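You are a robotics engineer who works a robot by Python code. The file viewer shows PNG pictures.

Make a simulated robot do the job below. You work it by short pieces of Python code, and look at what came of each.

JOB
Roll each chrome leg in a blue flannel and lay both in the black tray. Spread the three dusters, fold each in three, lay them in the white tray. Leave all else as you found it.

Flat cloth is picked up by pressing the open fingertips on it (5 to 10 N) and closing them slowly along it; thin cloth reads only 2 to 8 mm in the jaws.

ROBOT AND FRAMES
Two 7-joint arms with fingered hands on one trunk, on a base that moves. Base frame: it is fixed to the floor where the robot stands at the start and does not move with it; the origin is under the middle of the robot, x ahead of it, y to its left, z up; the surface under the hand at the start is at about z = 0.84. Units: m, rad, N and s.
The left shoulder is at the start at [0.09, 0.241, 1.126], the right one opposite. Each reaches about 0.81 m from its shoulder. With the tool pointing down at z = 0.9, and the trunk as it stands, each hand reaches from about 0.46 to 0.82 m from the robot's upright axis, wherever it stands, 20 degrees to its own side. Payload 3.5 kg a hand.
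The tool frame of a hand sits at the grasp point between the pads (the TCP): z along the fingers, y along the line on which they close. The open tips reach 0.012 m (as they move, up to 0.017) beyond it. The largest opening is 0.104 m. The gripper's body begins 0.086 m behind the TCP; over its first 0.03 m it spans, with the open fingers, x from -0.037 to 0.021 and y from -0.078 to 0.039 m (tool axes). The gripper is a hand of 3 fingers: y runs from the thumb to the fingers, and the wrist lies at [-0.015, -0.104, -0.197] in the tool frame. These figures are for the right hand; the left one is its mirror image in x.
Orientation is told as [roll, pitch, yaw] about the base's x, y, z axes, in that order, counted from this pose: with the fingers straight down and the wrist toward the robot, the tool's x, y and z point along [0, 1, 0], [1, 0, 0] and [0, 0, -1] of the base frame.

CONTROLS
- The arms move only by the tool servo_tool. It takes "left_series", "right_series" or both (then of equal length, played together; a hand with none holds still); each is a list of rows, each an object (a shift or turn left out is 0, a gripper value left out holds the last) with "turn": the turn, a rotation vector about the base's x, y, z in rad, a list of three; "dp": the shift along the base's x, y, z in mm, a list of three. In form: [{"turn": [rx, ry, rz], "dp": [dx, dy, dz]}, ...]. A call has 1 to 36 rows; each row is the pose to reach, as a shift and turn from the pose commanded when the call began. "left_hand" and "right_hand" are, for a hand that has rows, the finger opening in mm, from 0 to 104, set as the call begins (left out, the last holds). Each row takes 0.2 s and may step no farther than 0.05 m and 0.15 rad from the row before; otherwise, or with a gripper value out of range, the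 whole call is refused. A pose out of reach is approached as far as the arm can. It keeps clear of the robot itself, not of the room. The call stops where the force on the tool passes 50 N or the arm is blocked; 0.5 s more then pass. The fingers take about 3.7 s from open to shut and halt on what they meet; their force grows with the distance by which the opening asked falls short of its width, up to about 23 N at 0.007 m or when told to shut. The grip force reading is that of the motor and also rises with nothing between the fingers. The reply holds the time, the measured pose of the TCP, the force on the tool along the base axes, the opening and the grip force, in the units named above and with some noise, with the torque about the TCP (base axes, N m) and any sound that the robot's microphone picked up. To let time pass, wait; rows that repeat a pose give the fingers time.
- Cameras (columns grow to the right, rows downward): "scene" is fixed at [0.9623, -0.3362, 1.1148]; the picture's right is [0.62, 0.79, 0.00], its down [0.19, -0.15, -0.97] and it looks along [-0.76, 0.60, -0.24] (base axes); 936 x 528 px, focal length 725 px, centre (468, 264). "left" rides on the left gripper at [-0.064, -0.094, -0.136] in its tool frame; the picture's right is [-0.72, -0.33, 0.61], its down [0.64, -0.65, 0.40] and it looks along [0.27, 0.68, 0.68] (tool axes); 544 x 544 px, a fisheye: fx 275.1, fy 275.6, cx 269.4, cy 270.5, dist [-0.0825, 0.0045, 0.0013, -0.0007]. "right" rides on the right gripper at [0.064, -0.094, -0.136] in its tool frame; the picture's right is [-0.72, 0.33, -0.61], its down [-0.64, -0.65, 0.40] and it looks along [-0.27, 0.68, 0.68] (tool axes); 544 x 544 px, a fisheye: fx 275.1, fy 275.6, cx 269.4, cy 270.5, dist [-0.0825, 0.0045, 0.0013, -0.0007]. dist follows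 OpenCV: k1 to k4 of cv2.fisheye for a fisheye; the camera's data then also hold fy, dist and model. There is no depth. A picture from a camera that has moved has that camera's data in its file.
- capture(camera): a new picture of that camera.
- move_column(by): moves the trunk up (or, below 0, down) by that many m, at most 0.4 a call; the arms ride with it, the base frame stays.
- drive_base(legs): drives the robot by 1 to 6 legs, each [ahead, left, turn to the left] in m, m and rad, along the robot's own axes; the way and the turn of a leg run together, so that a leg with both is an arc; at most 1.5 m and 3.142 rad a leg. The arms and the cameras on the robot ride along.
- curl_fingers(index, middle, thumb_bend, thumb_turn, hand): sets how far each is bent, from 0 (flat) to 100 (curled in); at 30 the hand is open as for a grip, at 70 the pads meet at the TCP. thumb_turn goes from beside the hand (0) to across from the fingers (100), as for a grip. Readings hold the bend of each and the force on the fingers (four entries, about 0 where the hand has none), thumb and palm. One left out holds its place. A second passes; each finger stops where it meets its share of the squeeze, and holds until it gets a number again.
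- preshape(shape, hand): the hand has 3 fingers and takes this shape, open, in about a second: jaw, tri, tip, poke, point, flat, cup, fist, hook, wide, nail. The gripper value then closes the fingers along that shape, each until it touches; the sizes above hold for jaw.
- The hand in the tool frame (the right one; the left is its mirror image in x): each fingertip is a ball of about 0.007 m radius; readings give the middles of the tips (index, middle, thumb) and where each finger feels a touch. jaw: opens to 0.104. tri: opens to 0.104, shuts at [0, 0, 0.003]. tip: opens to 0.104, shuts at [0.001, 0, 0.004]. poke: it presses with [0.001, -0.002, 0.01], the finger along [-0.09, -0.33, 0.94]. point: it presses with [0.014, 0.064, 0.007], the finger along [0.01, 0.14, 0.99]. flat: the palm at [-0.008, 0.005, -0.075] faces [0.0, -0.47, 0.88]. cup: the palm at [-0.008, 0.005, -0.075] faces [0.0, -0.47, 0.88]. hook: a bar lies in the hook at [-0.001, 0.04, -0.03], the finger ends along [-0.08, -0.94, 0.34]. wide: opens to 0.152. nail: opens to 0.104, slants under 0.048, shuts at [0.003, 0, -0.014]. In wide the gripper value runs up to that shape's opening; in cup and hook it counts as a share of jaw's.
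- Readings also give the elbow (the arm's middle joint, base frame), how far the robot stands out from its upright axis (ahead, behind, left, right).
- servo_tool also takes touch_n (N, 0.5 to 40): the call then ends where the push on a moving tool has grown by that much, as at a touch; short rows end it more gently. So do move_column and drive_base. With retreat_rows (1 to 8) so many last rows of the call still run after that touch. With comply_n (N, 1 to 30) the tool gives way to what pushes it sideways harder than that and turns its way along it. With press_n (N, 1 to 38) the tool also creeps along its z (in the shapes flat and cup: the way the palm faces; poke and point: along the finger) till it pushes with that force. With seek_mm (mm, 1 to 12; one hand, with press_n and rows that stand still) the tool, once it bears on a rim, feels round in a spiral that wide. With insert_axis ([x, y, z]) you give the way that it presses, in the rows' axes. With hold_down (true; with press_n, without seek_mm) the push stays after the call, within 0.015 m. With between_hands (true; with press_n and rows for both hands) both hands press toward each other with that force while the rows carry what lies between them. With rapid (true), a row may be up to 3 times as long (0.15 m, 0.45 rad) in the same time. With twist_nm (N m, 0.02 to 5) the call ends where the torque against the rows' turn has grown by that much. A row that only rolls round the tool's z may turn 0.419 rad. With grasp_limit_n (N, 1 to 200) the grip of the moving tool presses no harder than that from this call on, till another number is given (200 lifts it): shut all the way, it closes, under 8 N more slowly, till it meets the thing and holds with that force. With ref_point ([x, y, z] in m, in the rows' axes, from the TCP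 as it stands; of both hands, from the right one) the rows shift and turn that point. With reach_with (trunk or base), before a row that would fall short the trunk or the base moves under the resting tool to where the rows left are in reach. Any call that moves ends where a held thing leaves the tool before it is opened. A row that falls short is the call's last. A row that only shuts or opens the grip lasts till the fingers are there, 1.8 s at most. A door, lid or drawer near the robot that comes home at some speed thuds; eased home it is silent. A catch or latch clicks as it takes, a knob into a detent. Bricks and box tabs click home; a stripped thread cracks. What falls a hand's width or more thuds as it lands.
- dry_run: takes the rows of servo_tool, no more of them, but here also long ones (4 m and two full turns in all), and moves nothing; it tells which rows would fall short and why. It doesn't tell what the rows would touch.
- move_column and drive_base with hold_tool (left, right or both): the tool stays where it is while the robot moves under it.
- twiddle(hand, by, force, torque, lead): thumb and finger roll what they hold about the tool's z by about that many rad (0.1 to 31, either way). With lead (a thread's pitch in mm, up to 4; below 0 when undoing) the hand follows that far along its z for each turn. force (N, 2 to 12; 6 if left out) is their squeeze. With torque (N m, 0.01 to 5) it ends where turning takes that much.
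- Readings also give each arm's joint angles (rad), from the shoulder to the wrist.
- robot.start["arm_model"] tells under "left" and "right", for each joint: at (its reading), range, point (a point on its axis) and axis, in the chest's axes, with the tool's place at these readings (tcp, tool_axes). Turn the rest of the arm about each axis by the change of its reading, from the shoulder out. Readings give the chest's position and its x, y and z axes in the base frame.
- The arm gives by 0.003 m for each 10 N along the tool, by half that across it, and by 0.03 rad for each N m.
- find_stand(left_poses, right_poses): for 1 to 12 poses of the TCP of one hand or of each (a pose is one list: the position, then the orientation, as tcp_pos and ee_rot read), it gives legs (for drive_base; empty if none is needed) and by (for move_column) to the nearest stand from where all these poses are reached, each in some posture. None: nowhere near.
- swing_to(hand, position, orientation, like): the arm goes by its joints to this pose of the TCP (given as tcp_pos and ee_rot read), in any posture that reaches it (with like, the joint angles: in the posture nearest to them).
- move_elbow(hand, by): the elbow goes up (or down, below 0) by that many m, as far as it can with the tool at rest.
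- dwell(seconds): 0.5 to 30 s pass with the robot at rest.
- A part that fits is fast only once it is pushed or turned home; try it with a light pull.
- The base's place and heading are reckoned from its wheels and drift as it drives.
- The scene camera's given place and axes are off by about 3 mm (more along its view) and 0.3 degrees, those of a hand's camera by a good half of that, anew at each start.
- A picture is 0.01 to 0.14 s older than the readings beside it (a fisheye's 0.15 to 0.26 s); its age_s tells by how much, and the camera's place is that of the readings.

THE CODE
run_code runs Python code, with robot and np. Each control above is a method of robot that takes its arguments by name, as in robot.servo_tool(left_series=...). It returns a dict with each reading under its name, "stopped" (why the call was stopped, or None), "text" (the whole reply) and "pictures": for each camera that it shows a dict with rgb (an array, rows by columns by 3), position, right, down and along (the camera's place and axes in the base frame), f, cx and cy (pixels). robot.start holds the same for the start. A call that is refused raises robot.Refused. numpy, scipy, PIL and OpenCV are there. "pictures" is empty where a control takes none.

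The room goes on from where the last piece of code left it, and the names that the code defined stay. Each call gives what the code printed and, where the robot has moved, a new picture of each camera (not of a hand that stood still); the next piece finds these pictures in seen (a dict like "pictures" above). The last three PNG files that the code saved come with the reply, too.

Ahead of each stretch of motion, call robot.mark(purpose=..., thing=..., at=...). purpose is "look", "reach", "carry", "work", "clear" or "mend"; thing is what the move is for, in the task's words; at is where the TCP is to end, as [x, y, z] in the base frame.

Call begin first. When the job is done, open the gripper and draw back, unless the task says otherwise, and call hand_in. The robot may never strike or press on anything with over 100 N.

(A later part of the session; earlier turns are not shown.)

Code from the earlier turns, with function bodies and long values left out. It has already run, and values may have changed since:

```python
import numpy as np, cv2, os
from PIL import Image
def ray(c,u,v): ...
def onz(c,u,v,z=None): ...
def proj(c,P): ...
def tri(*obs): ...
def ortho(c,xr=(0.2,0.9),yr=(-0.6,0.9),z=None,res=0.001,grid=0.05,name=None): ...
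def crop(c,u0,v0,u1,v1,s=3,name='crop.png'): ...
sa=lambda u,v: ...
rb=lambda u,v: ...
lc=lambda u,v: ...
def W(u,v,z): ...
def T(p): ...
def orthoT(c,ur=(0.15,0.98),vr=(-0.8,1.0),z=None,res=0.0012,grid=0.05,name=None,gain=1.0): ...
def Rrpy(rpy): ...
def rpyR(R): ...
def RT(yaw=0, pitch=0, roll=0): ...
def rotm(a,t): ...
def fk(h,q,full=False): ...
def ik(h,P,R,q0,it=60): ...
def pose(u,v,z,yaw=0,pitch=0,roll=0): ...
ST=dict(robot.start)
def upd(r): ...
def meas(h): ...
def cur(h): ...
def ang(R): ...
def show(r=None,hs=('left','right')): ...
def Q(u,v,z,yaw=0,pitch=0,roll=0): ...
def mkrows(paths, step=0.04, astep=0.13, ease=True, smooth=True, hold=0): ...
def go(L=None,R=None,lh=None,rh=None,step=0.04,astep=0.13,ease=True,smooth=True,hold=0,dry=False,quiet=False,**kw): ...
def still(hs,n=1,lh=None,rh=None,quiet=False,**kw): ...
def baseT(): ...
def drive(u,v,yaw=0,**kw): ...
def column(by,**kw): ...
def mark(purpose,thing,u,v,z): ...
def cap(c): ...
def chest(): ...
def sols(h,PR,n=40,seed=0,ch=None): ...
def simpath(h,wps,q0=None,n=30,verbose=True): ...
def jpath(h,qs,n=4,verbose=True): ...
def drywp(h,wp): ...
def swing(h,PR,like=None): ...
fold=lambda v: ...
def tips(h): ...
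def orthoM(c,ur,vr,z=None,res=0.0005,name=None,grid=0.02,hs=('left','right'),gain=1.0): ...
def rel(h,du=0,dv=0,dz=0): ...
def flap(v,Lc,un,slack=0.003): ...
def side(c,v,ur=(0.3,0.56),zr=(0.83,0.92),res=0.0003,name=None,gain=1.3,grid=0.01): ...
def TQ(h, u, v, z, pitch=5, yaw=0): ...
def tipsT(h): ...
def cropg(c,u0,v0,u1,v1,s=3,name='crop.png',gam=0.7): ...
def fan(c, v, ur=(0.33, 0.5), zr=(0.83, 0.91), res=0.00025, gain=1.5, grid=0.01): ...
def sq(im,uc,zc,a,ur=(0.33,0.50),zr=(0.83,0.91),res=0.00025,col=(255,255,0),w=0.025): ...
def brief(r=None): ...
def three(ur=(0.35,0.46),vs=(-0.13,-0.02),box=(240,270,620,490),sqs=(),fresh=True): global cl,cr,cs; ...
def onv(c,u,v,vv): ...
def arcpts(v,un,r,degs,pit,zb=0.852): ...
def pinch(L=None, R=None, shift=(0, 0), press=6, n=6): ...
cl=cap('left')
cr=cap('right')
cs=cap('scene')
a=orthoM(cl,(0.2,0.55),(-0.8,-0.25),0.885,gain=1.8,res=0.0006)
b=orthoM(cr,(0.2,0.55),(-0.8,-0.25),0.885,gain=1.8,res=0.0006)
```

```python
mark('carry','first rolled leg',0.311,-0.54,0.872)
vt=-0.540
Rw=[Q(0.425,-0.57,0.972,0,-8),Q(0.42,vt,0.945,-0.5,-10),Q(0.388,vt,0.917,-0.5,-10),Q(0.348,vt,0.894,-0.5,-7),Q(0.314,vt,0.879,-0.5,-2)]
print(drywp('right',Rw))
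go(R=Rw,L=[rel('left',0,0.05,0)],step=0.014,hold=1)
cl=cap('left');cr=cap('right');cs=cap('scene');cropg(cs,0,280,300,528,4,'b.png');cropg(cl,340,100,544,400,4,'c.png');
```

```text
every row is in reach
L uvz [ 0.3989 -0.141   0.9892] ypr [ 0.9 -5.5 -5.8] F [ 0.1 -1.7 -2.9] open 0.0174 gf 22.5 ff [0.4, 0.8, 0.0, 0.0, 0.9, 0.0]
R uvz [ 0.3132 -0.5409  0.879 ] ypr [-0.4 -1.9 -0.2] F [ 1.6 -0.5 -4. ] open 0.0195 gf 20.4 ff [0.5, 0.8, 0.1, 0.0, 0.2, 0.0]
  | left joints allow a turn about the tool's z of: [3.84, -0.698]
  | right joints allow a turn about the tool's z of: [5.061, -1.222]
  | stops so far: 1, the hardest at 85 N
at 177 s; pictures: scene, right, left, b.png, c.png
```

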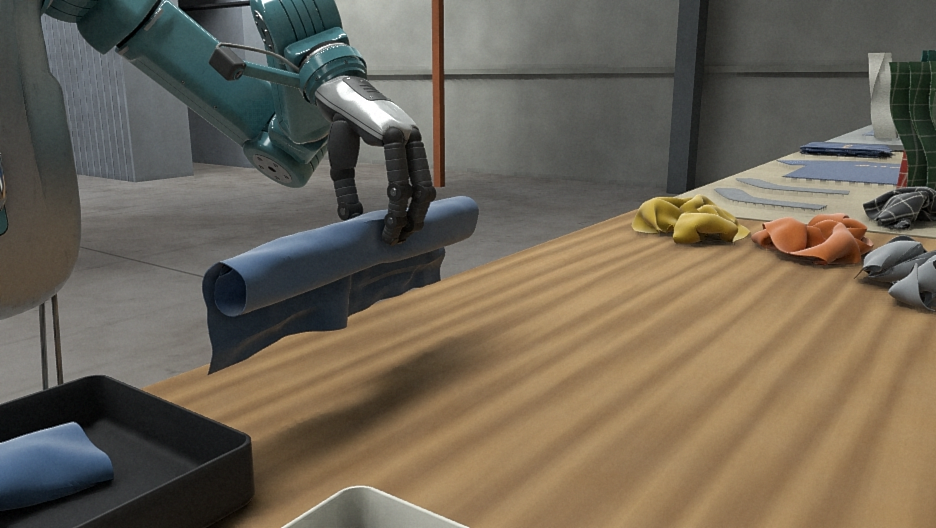

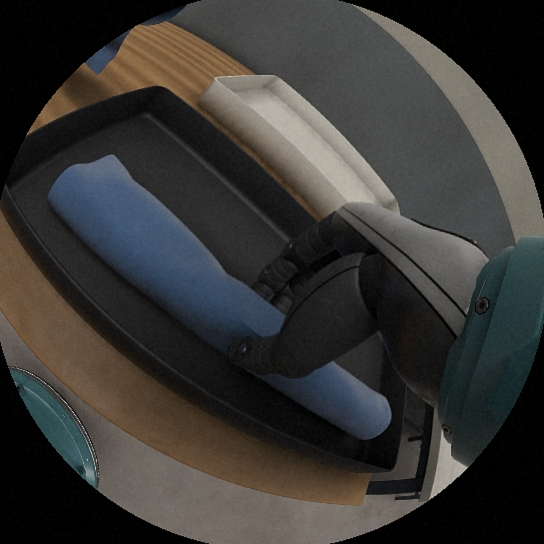

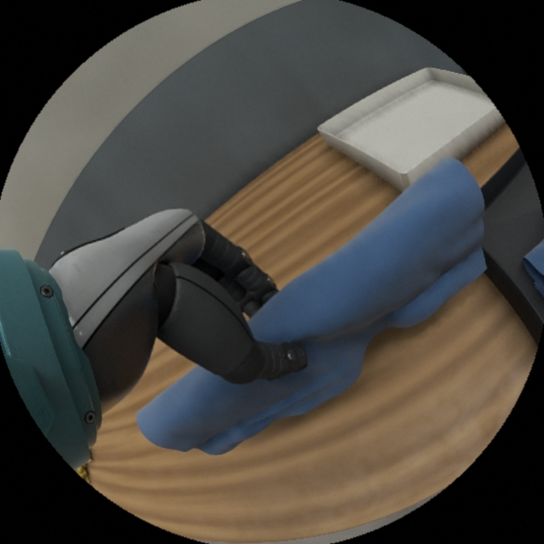

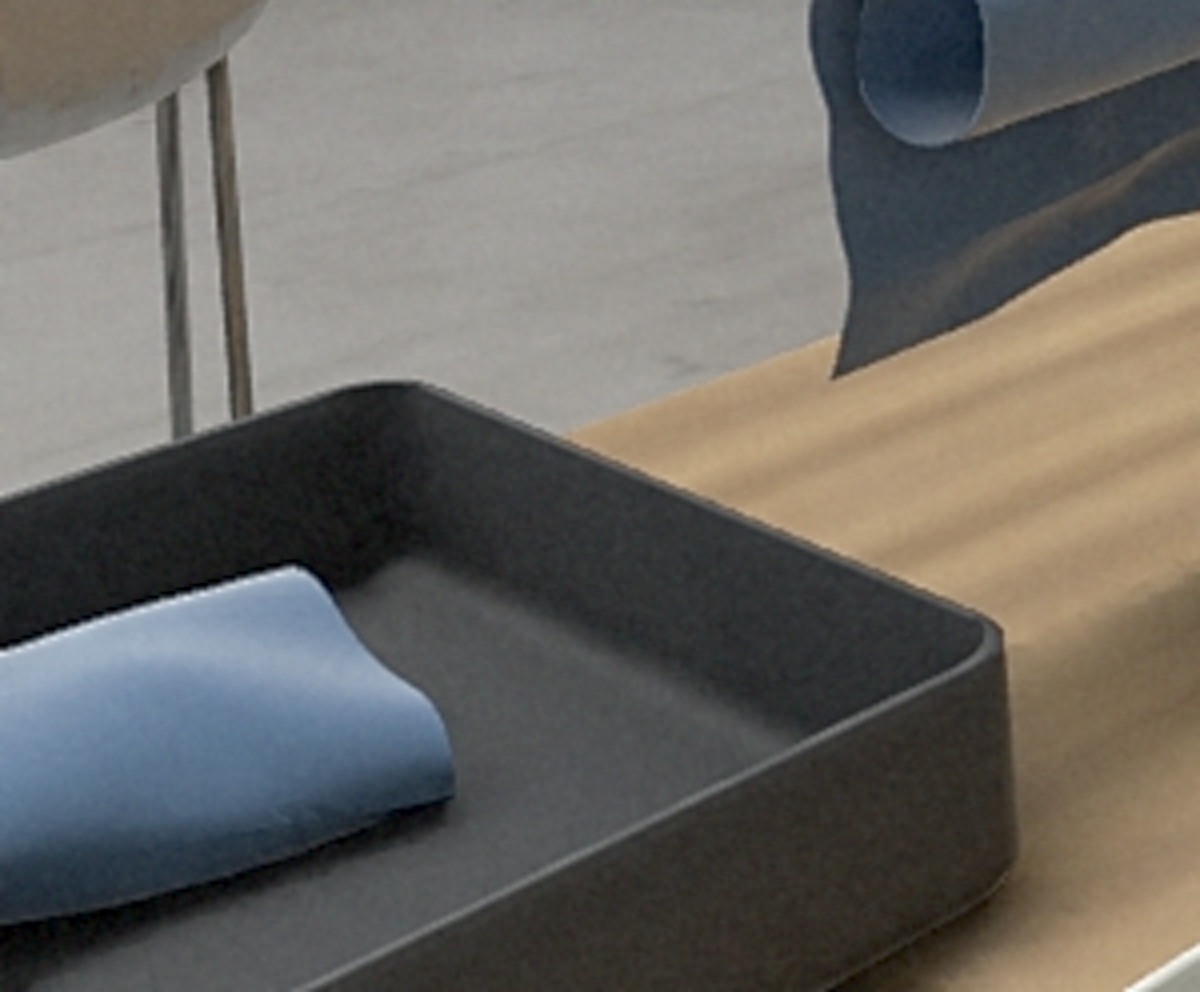

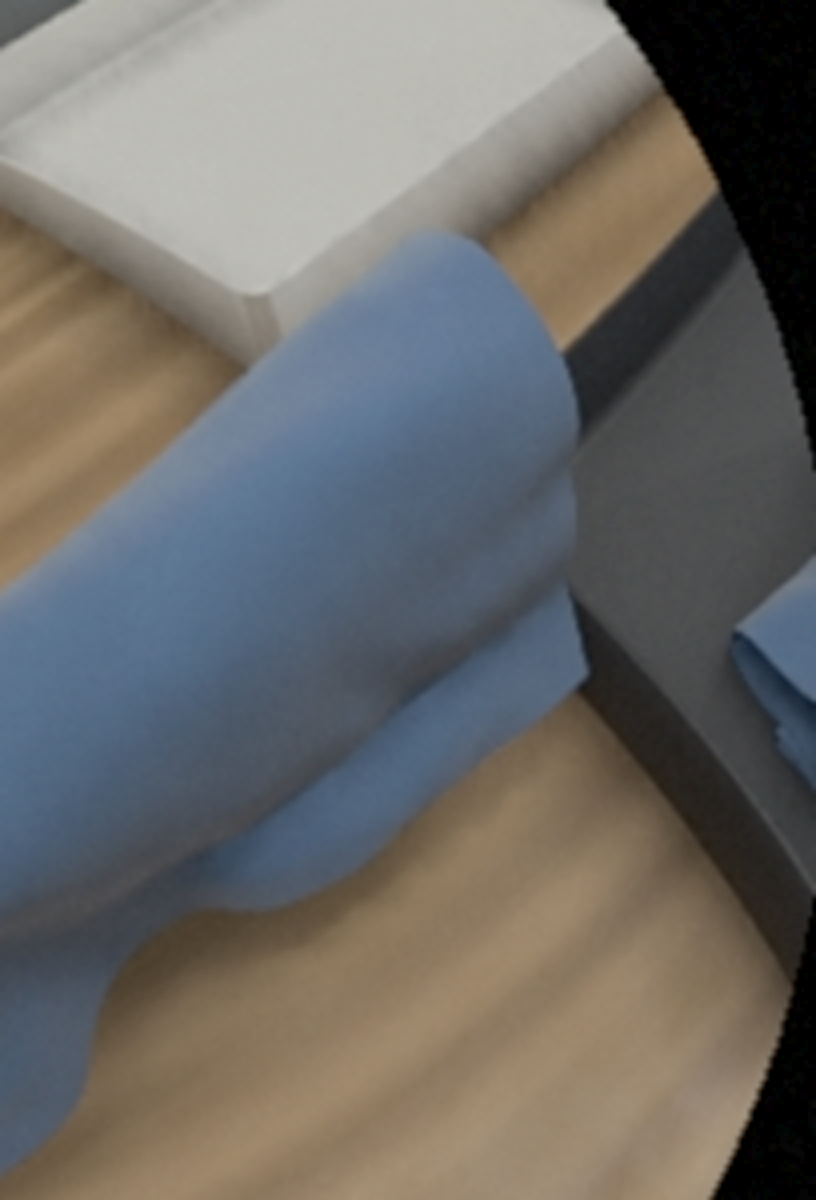

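```python
go(R=[Q(0.311,vt,0.867,-0.5,0)],step=0.002,ease=False,touch_n=3.5)
mark('clear','first rolled leg',0.38,-0.68,1.0)
still(['right'],1,rh=42,grasp_limit_n=200)
p=T(meas('right')[0])
go(R=[Q(p[0],p[1],0.915,-0.5,0),Q(0.35,-0.60,0.975,0,0),Q(0.40,-0.70,1.01,0,0)],step=0.03)
print(ST['right_joint angles'])
cl=cap('left');cr=cap('right');cs=cap('scene')
orthoM(cr,(0.22,0.5),(-0.8,-0.3),0.862,gain=1.8,res=0.0004,name='a.png');
```

```text
STOPPED: stopped in row 5 (right hand): the force on the tool changed by as much as was asked; the commanded pose now lies on the row's line, as far along as the tool got
R uvz [ 0.313  -0.5411  0.8752] ypr [-0.4 -1.2  0. ] F [-0.1 -0.2 -3.3] open 0.0193 gf 20.1 ff [0.4, 0.9, 0.0, 0.0, 0.2, 0.1]
  | right joints allow a turn about the tool's z of: [5.061, -1.222]
  | stops so far: 1, the hardest at 85 N
  | stopped in row 5 (right hand): the force on the tool changed by as much as was asked; the commanded pose now lies on the row's line, as far along as the tool got
R uvz [ 0.3127 -0.5401  0.8751] ypr [-0.4 -1.2 -0.1] F [ 0.3  0.3 -1.5] open 0.0438 gf 0.1 ff [0.1, 0.0, 0.1, 0.0, 0.0, 0.1]
  | right joints allow a turn about the tool's z of: [5.061, -1.222]
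  | stops so far: 1, the hardest at 85 N
R uvz [ 0.4004 -0.7003  1.01  ] ypr [ 0.1  0.4 -0. ] F [ 0.3  0.5 -1.1] open 0.0437 gf 0.2 ff [0.0, 0.1, 0.0, 0.0, 0.1, 0.1]
  | right joints allow a turn about the tool's z of: [5.585, -0.524]
  | stops so far: 1, the hardest at 85 N
[1.894, 1.272, -1.915, 2.154, -2.15, 1.054, -2.07]
at 183 s; pictures: scene, right, a.png
```

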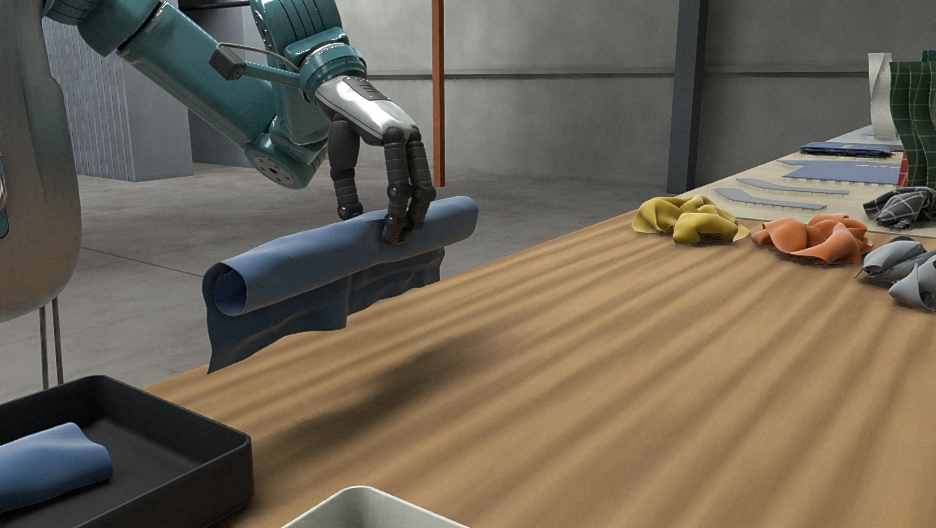

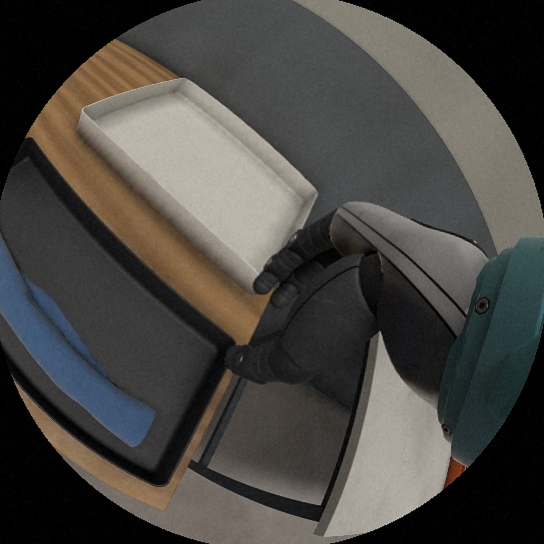

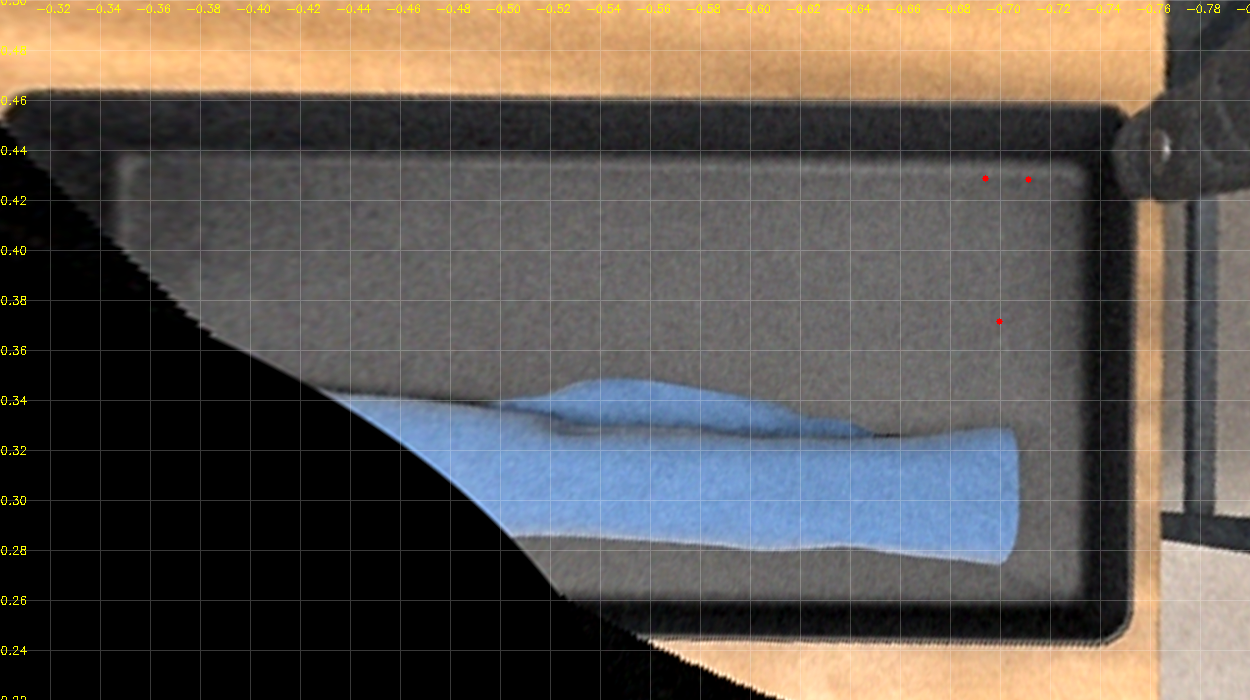

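```python
mark('carry','second rolled leg',0.384,-0.535,0.87)
vt=-0.535
Lw=[Q(0.43,-0.35,0.99,0,-8,-7),Q(0.452,-0.50,0.975,-0.5,-10,-7),Q(0.457,vt,0.945,-0.5,-10,-7)]
Rw=[Q(0.47,-0.74,1.03,0,0),Q(0.51,-0.77,1.04,0,0),Q(0.515,-0.775,1.04,0,0)]
Lw2=[Q(0.455,vt,0.926,-0.5,-10,-7),Q(0.424,vt,0.910,-0.5,-9,-7),Q(0.395,vt,0.891,-0.5,-6,-7),Q(0.385,vt,0.877,-0.5,-2,-7)]
r=go(L=Lw,R=Rw,dry=True);simpath('right',Rw);simpath('left',Lw+Lw2);
```

```text
dry 13 every row is in reach
left fingertips at the last pose, as now bent (base frame): [[0.61, -0.379, 0.944], [0.605, -0.365, 0.943], [0.569, -0.386, 0.937]]
right fingertips at the last pose, as now bent (base frame): [[0.744, -0.577, 1.036], [0.749, -0.593, 1.036], [0.691, -0.599, 1.037]]
[ 0.47 -0.74  1.03] [ 1.91  1.17 -1.89  1.82 -1.96  0.96 -2.33] elbow [ 0.1265 -0.8971  1.2589] err 0.0
[ 0.51 -0.77  1.04] [ 1.9   1.1  -1.87  1.58 -1.82  0.91 -2.53] elbow [ 0.1455 -0.8856  1.2624] err 0.0
[ 0.515 -0.775  1.04 ] [ 1.9   1.09 -1.87  1.54 -1.8   0.9  -2.56] elbow [ 0.148  -0.884   1.2622] err 0.0
[ 0.43 -0.35  0.99] [ 0.79  0.2  -0.8   1.98  0.14 -1.69  0.9 ] elbow [ 0.1816 -0.1084  1.0147] err 0.0001
[ 0.452 -0.5    0.975] [ 0.91 -0.19 -0.98  1.48 -0.06 -1.54  1.04] elbow [ 0.1998 -0.2273  1.0437] err 0.0001
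[ 0.457 -0.535  0.945] [ 0.91 -0.28 -1.02  1.28 -0.1  -1.41  1.1 ] elbow [ 0.1935 -0.255   1.0498] err 0.0
[ 0.455 -0.535  0.926] [ 0.89 -0.27 -1.04  1.25 -0.12 -1.37  1.12] elbow [ 0.1885 -0.2534  1.0432] err 0.0
[ 0.424 -0.535  0.91 ] [ 0.81 -0.25 -1.08  1.35 -0.15 -1.43  1.15] elbow [ 0.1746 -0.2472  1.0259] err 0.0
[ 0.395 -0.535  0.891] [ 0.75 -0.24 -1.11  1.4  -0.15 -1.47  1.17] elbow [ 0.1619 -0.2443  1.0132] err 0.0
[ 0.385 -0.535  0.877] [ 0.74 -0.25 -1.09  1.38 -0.11 -1.47  1.15] elbow [ 0.1585 -0.2464  1.0113] err 0.0
at 183 s; pictures: scene
```

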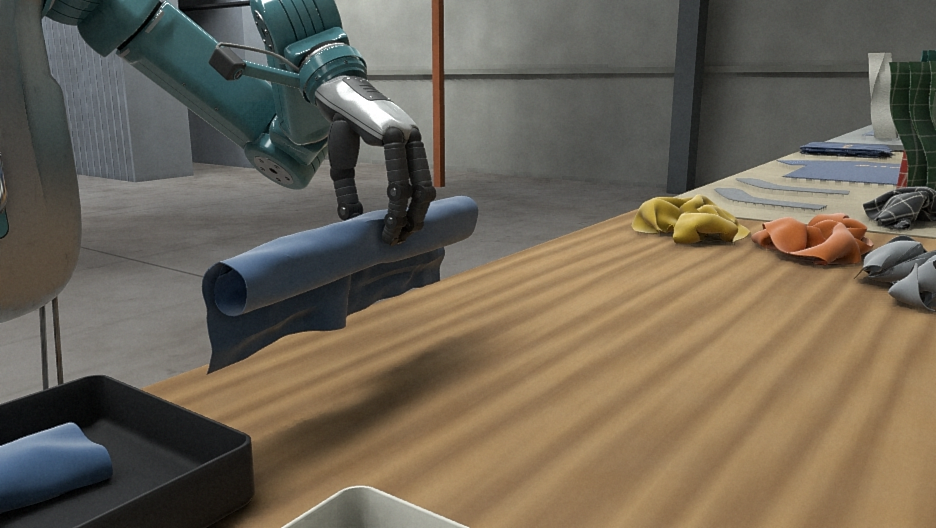

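```python
go(L=Lw,R=Rw,step=0.032,hold=1)
cl=cap('left');cr=cap('right');cs=cap('scene');cropg(cs,0,250,330,528,4,'b.png');cropg(cr,0,60,300,460,3,'c.png');
```

```text
L uvz [ 0.4569 -0.536   0.9452] ypr [ -0.5 -10.   -6.8] F [-0.1 -1.3 -2.7] open 0.0173 gf 21.5 ff [0.4, 0.8, 0.1, 0.0, 0.9, 0.0]
R uvz [ 0.5151 -0.7753  1.0402] ypr [ 0.   0.3 -0. ] F [ 0.1 -0.3 -0.7] open 0.0437 gf 0.1 ff [0.0, 0.0, 0.0, 0.0, 0.1, 0.1]
  | left joints allow a turn about the tool's z of: [1.92, -0.524]
  | right joints allow a turn about the tool's z of: [2.094, -0.175]
  | stops so far: 1, the hardest at 85 N
at 188 s; pictures: scene, right, left, b.png, c.png
```

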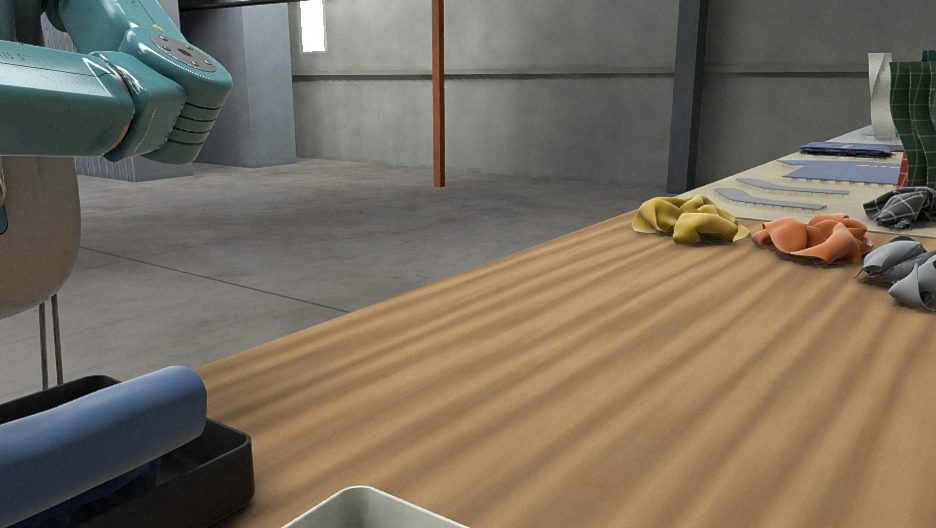

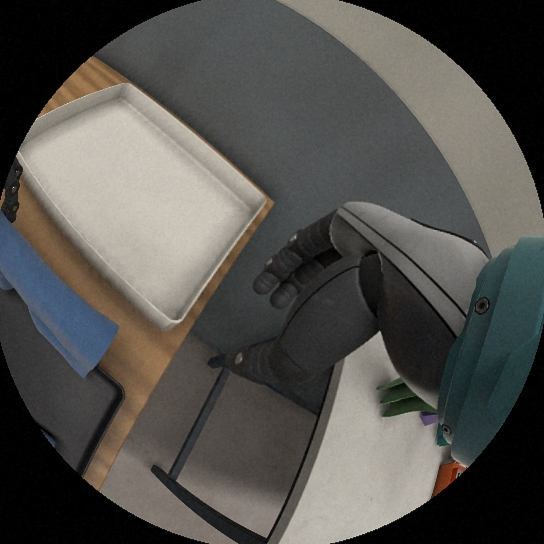

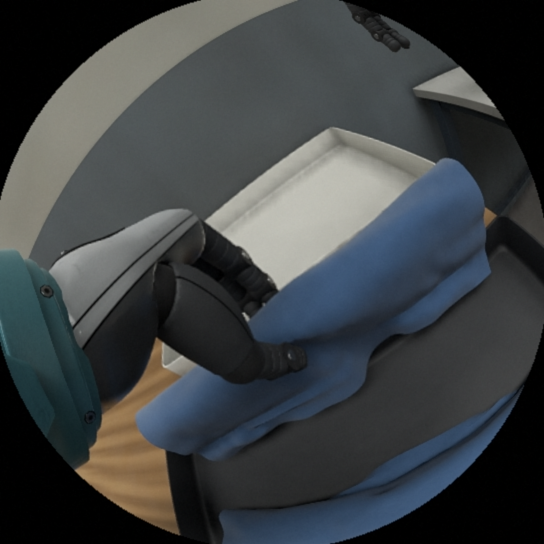

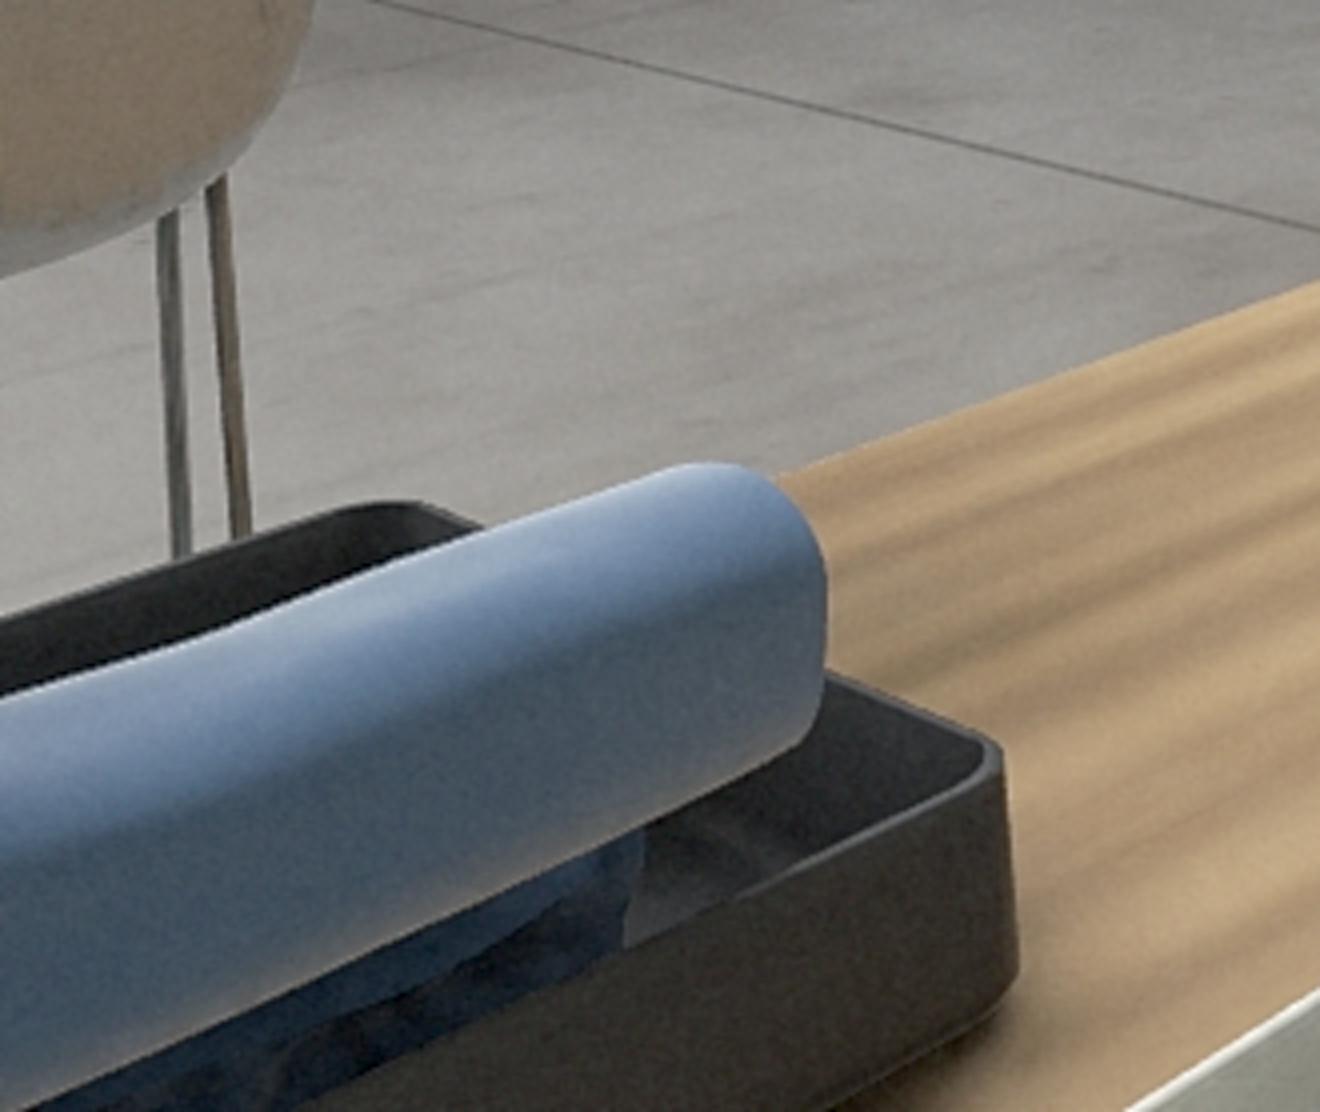

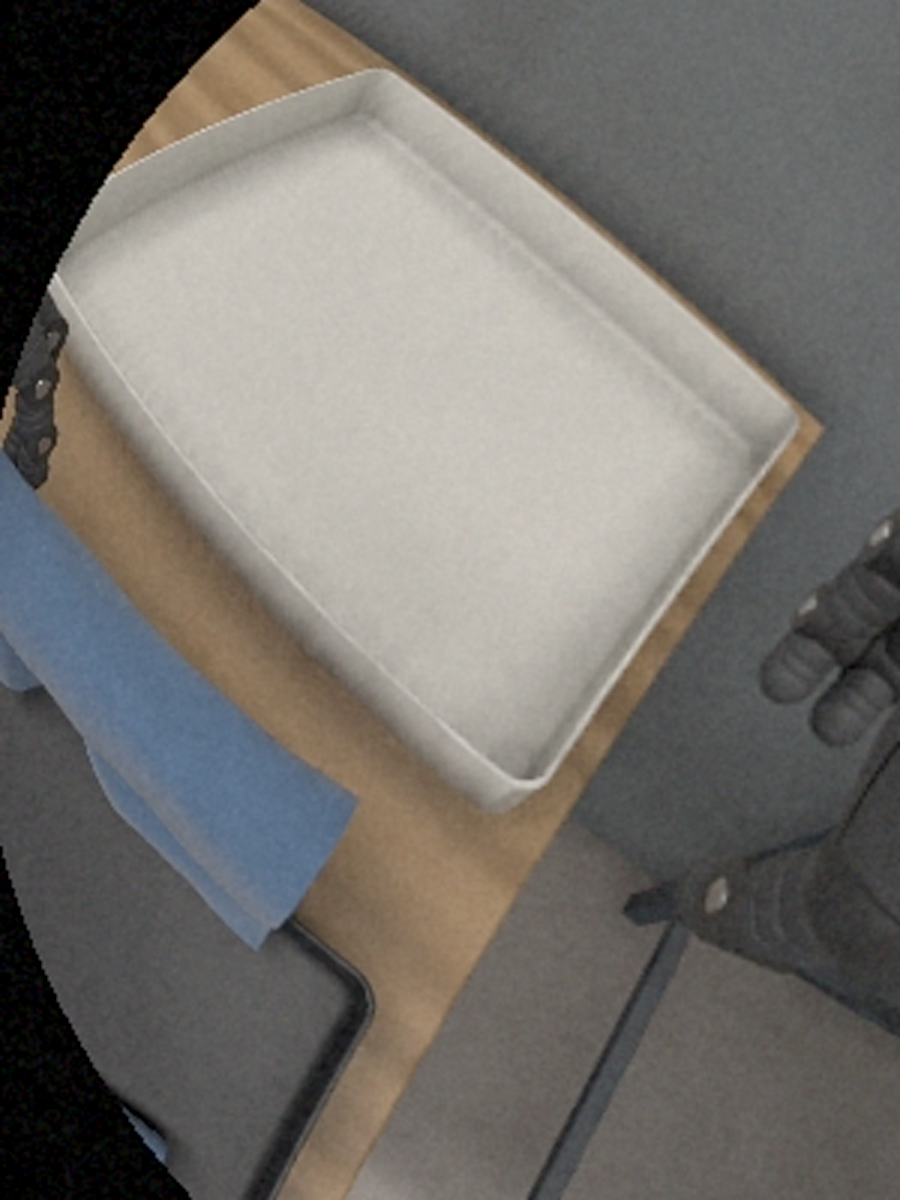

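```python
CW=cr
go(L=Lw2,step=0.011)
go(L=[Q(0.384,vt,0.864,-0.5,0,-7)],step=0.002,ease=False,touch_n=4)
cl=cap('left');cr=cap('right');cs=cap('scene');cropg(cs,0,250,330,528,4,'b.png')
orthoT(CW,(0.5,0.95),(-0.85,-0.25),z=0.885,res=0.0006,grid=0.02,name='a.png');
```

```text
L uvz [ 0.3854 -0.5361  0.8769] ypr [-0.5 -2.2 -6.9] F [-0.4 -0.6 -2.8] open 0.0173 gf 22.0 ff [0.4, 0.8, 0.0, 0.0, 0.9, 0.0]
  | left joints allow a turn about the tool's z of: [1.222, -0.524]
  | stops so far: 1, the hardest at 85 N
STOPPED: stopped in row 6 (left hand): the force on the tool changed by as much as was asked; the commanded pose now lies on the row's line, as far along as the tool got
L uvz [ 0.3843 -0.5363  0.8707] ypr [-0.6 -0.9 -6.9] F [ 0.2 -0.5 -1. ] open 0.0173 gf 21.9 ff [0.4, 1.0, 0.0, 0.0, 0.8, 0.1]
  | left joints allow a turn about the tool's z of: [1.222, -0.524]
  | stops so far: 1, the hardest at 85 N
  | stopped in row 6 (left hand): the force on the tool changed by as much as was asked; the commanded pose now lies on the row's line, as far along as the tool got
at 193 s; pictures: scene, left, b.png, a.png
```

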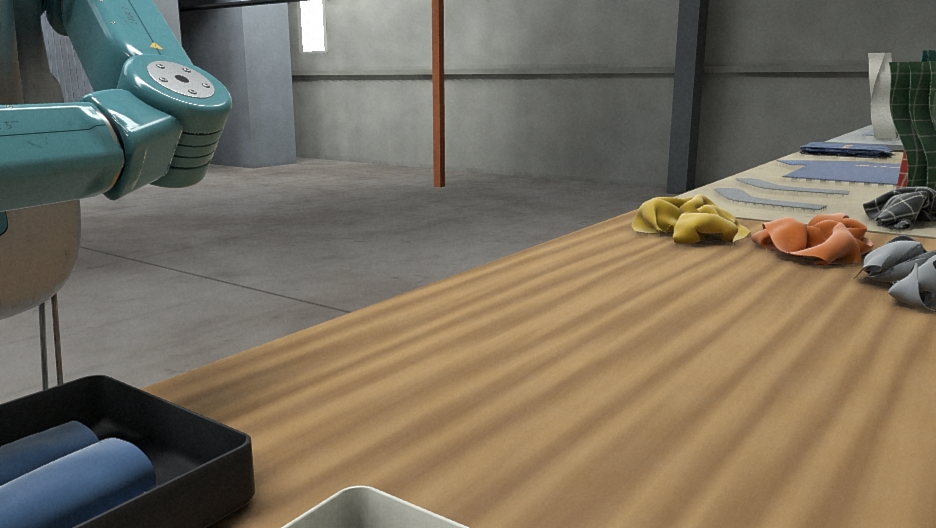

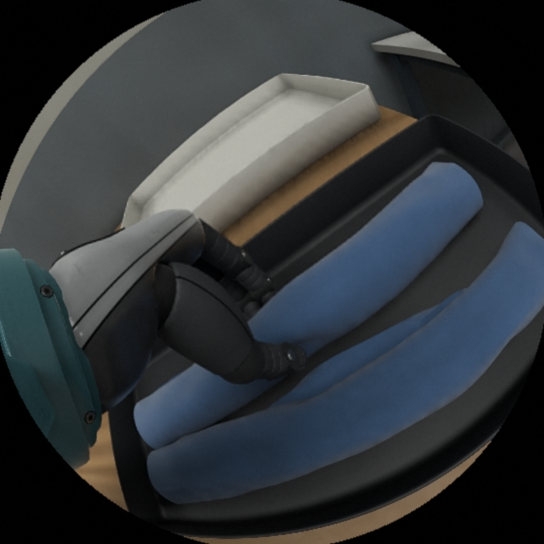

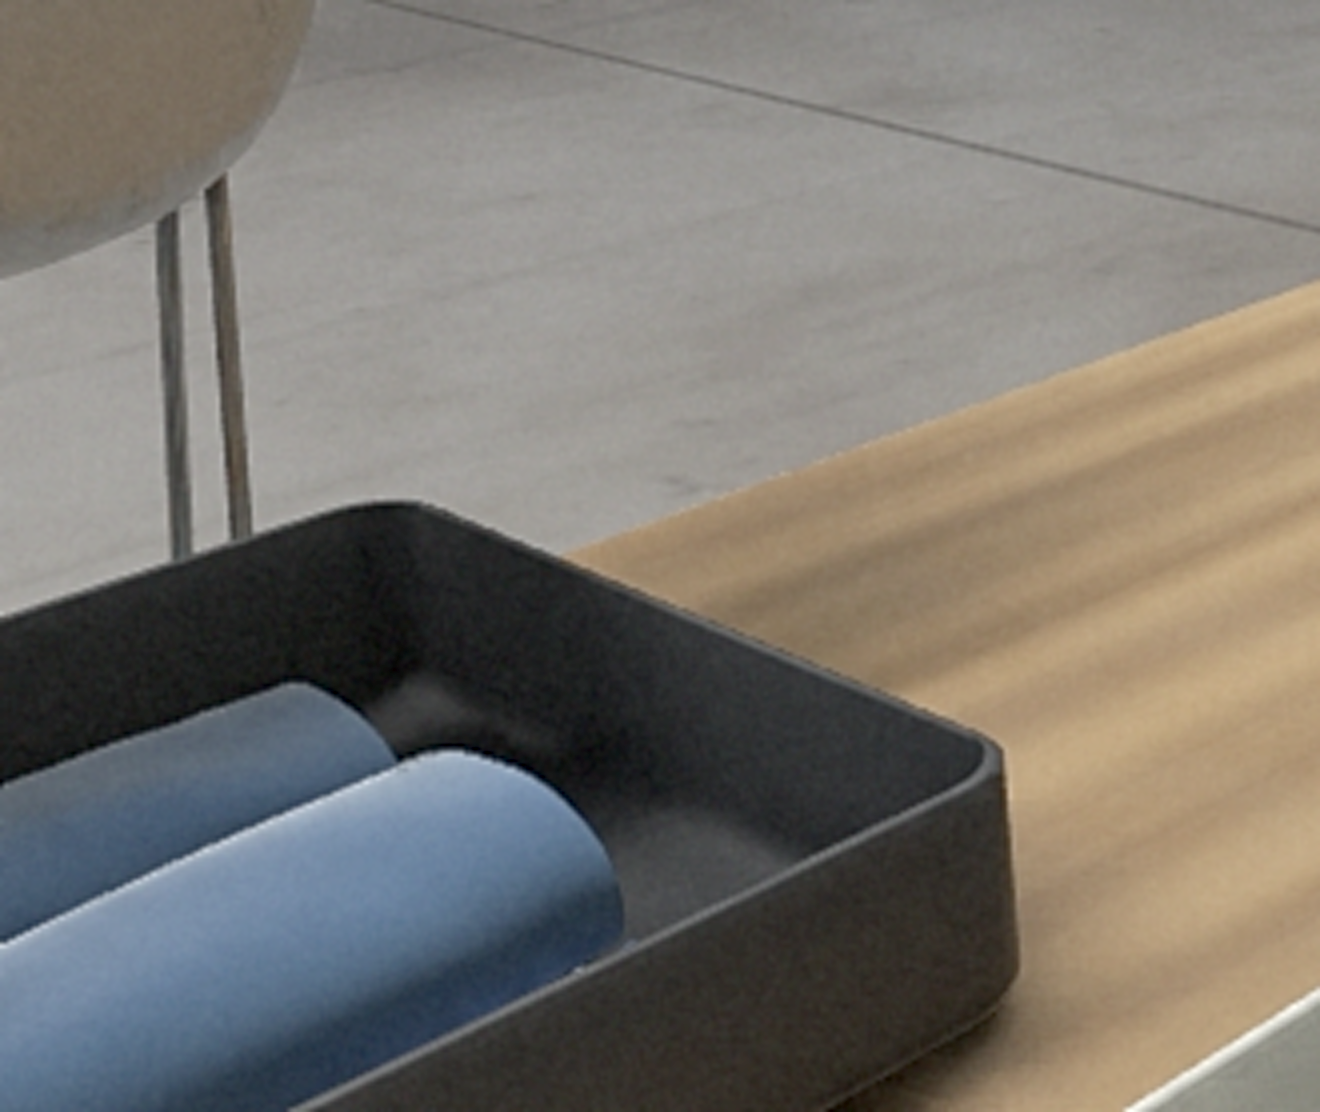

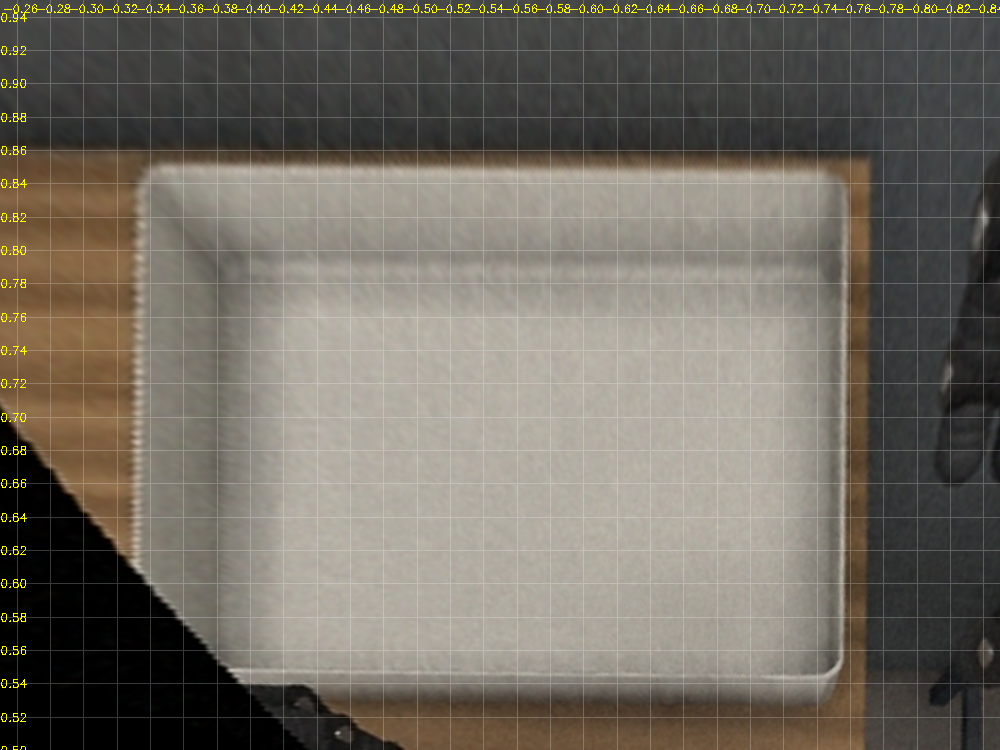

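```python
mark('clear','second rolled leg',0.40,-0.24,1.03)
still(['left'],1,lh=40,grasp_limit_n=200,quiet=True)
p=T(meas('left')[0])
go(L=[Q(p[0],p[1]+0.004,0.92,0,-1,-6),Q(0.39,-0.42,0.99,0,0,-2),Q(0.40,-0.24,1.03,0,0,0)],R=[Q(0.51,-0.77,1.04),Q(0.47,-0.70,1.04),Q(0.40,-0.56,1.03)],step=0.035)
print(ST['left_joint angles'],ST['right_joint angles'])
cl=cap('left');cr=cap('right');cs=cap('scene')
a=orthoM(cr,(0.22,0.5),(-0.8,-0.3),0.862,gain=1.8,res=0.0006);b=orthoM(cl,(0.22,0.5),(-0.8,-0.3),0.862,gain=1.8,res=0.0006);Image.fromarray(np.hstack([a,b])).save('a.png')
cropg(cl,330,200,544,480,4,'b.png');
```

```text
L uvz [ 0.3998 -0.2398  1.0292] ypr [-0.1  0.3 -0.2] F [ 0.  -1.3 -0.1] open 0.0394 gf 0.1 ff [0.1, 0.1, 0.0, 0.0, 0.1, 0.0]
R uvz [ 0.3997 -0.5601  1.0299] ypr [-0.1  0.3  0. ] F [-0.1 -0.1 -0.5] open 0.0437 gf 0.1 ff [0.0, 0.0, 0.0, 0.1, 0.0, 0.0]
  | left joints allow a turn about the tool's z of: [3.84, -1.92]
  | right joints allow a turn about the tool's z of: [5.236, -0.873]
  | stops so far: 1, the hardest at 85 N
[1.41, 0.75, -1.311, 2.142, 0.831, -1.569, 1.288] [1.864, 0.84, -1.834, 2.18, -2.182, 1.292, -1.66]
at 197 s; pictures: scene, right, left, a.png, b.png
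```

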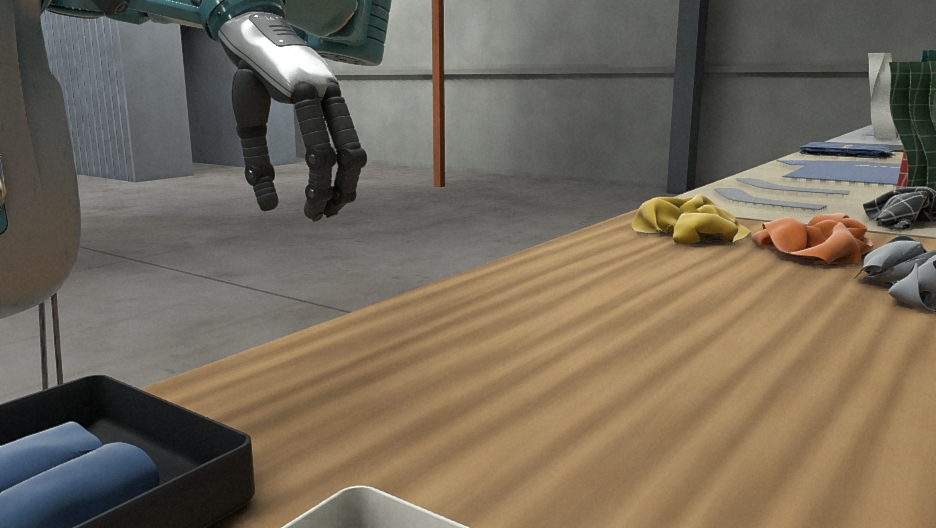

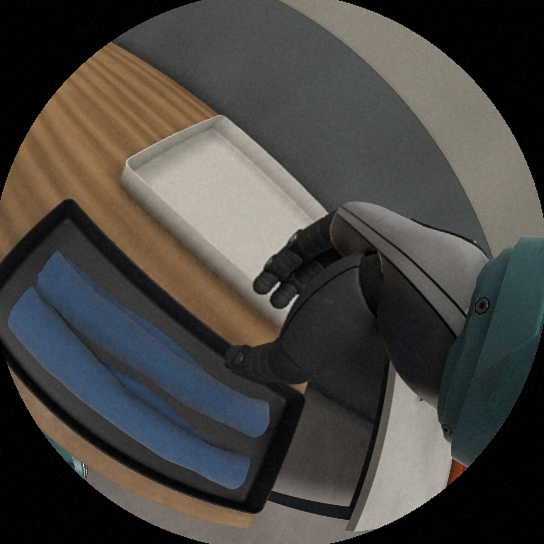

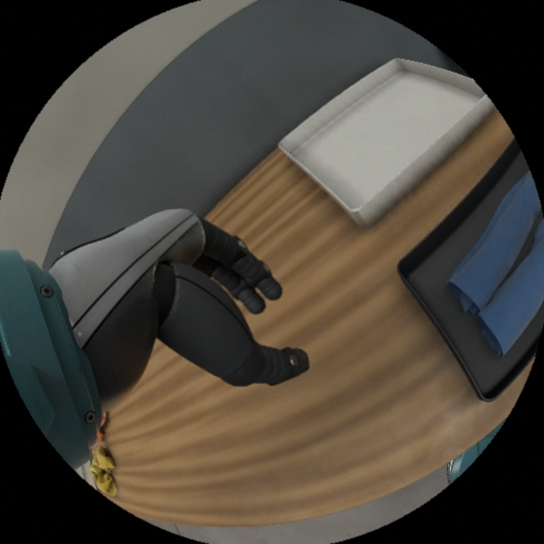

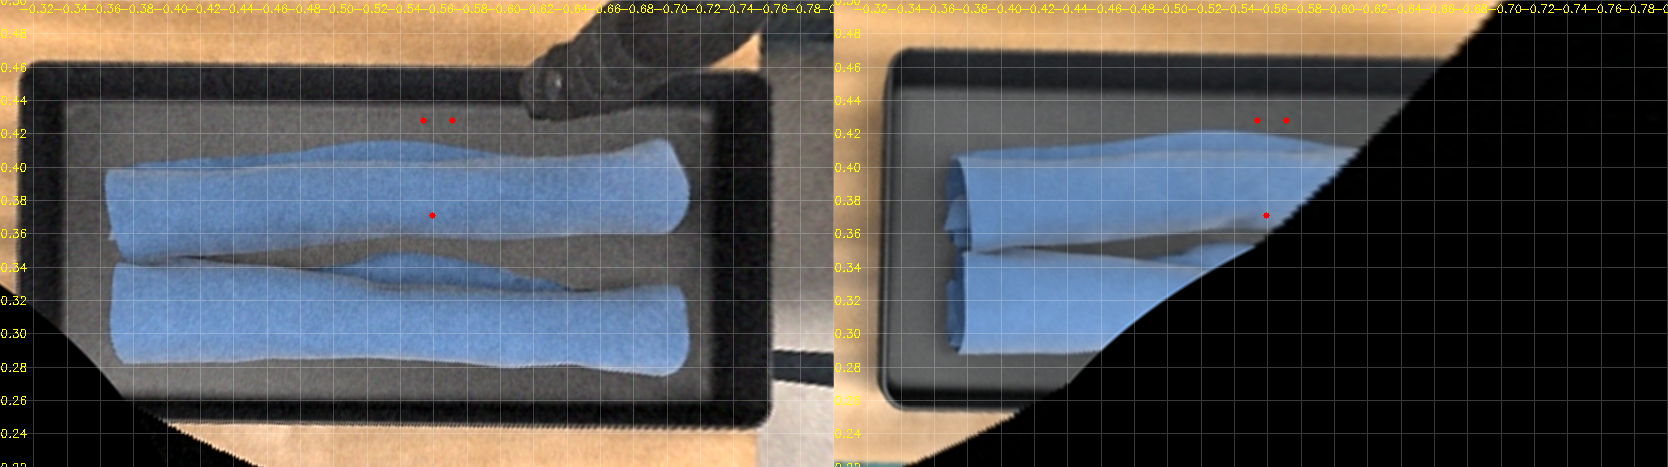

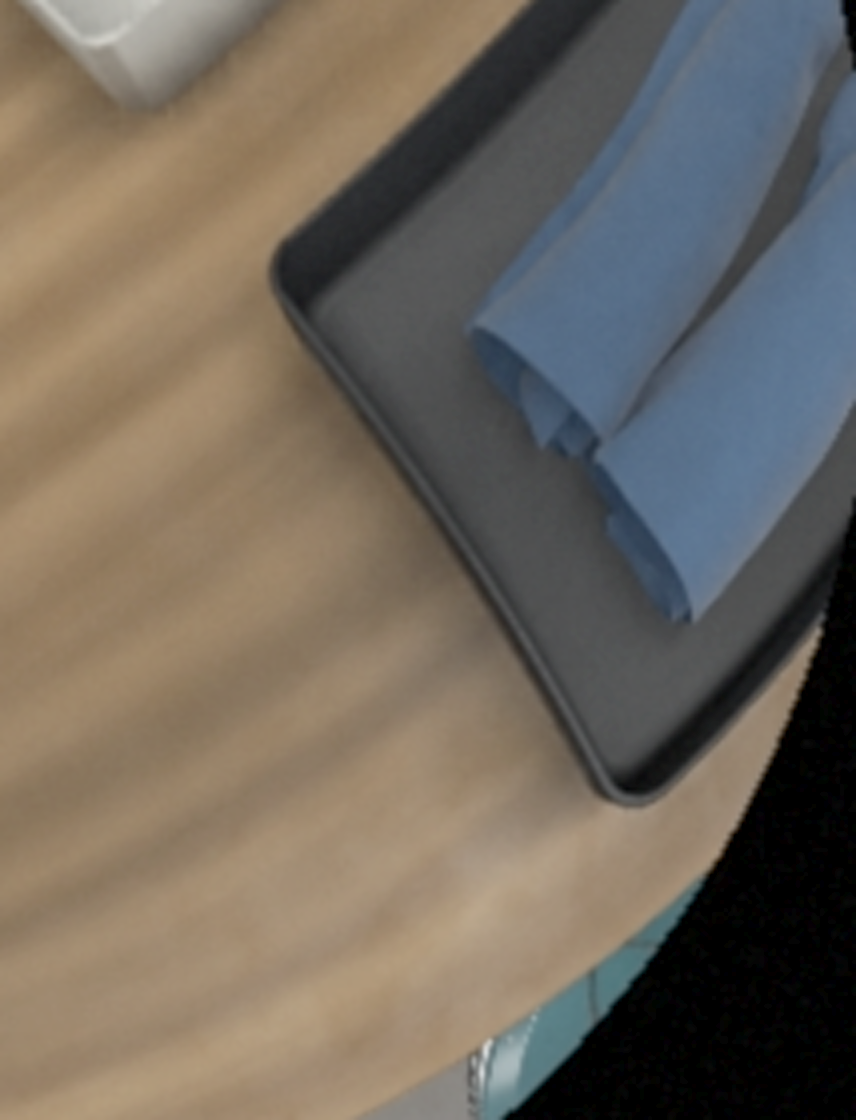

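```python
mark('reach','dusters',0.55,0.68,0.95)
drive(-0.05,0.40)
V=[]
def snap():
    global cl,cr,cs
    cl=cap('left');cr=cap('right');cs=cap('scene');V.append(dict(l=cl,r=cr,s=cs));return V[-1]
snap()
a=orthoT(cl,(0.25,0.95),(0.3,1.0),0.86,res=0.0008,gain=1.3);b=orthoT(cr,(0.25,0.95),(0.3,1.0),0.86,res=0.0008,gain=1.3);Image.fromarray(np.hstack([a,b])).save('a.png')
```

```text
base [-0.0487  0.4253 -0.3269]
L uvz [0.4312 0.5687 1.0295] ypr [-1.1  0.3 -0.1] F [-0.7 -0.7  0.2] open 0.0394 gf 0.1 ff [0.0, 0.1, 0.1, 0.0, 0.0, 0.1]
R uvz [0.4255 0.2481 1.0299] ypr [-1.   0.3  0. ] F [-0.1 -0.5 -0.6] open 0.0437 gf 0.1 ff [0.1, 0.0, 0.0, 0.0, 0.1, 0.1]
  | stops so far: 1, the hardest at 85 N
at 201 s; pictures: scene, right, left, a.png
```

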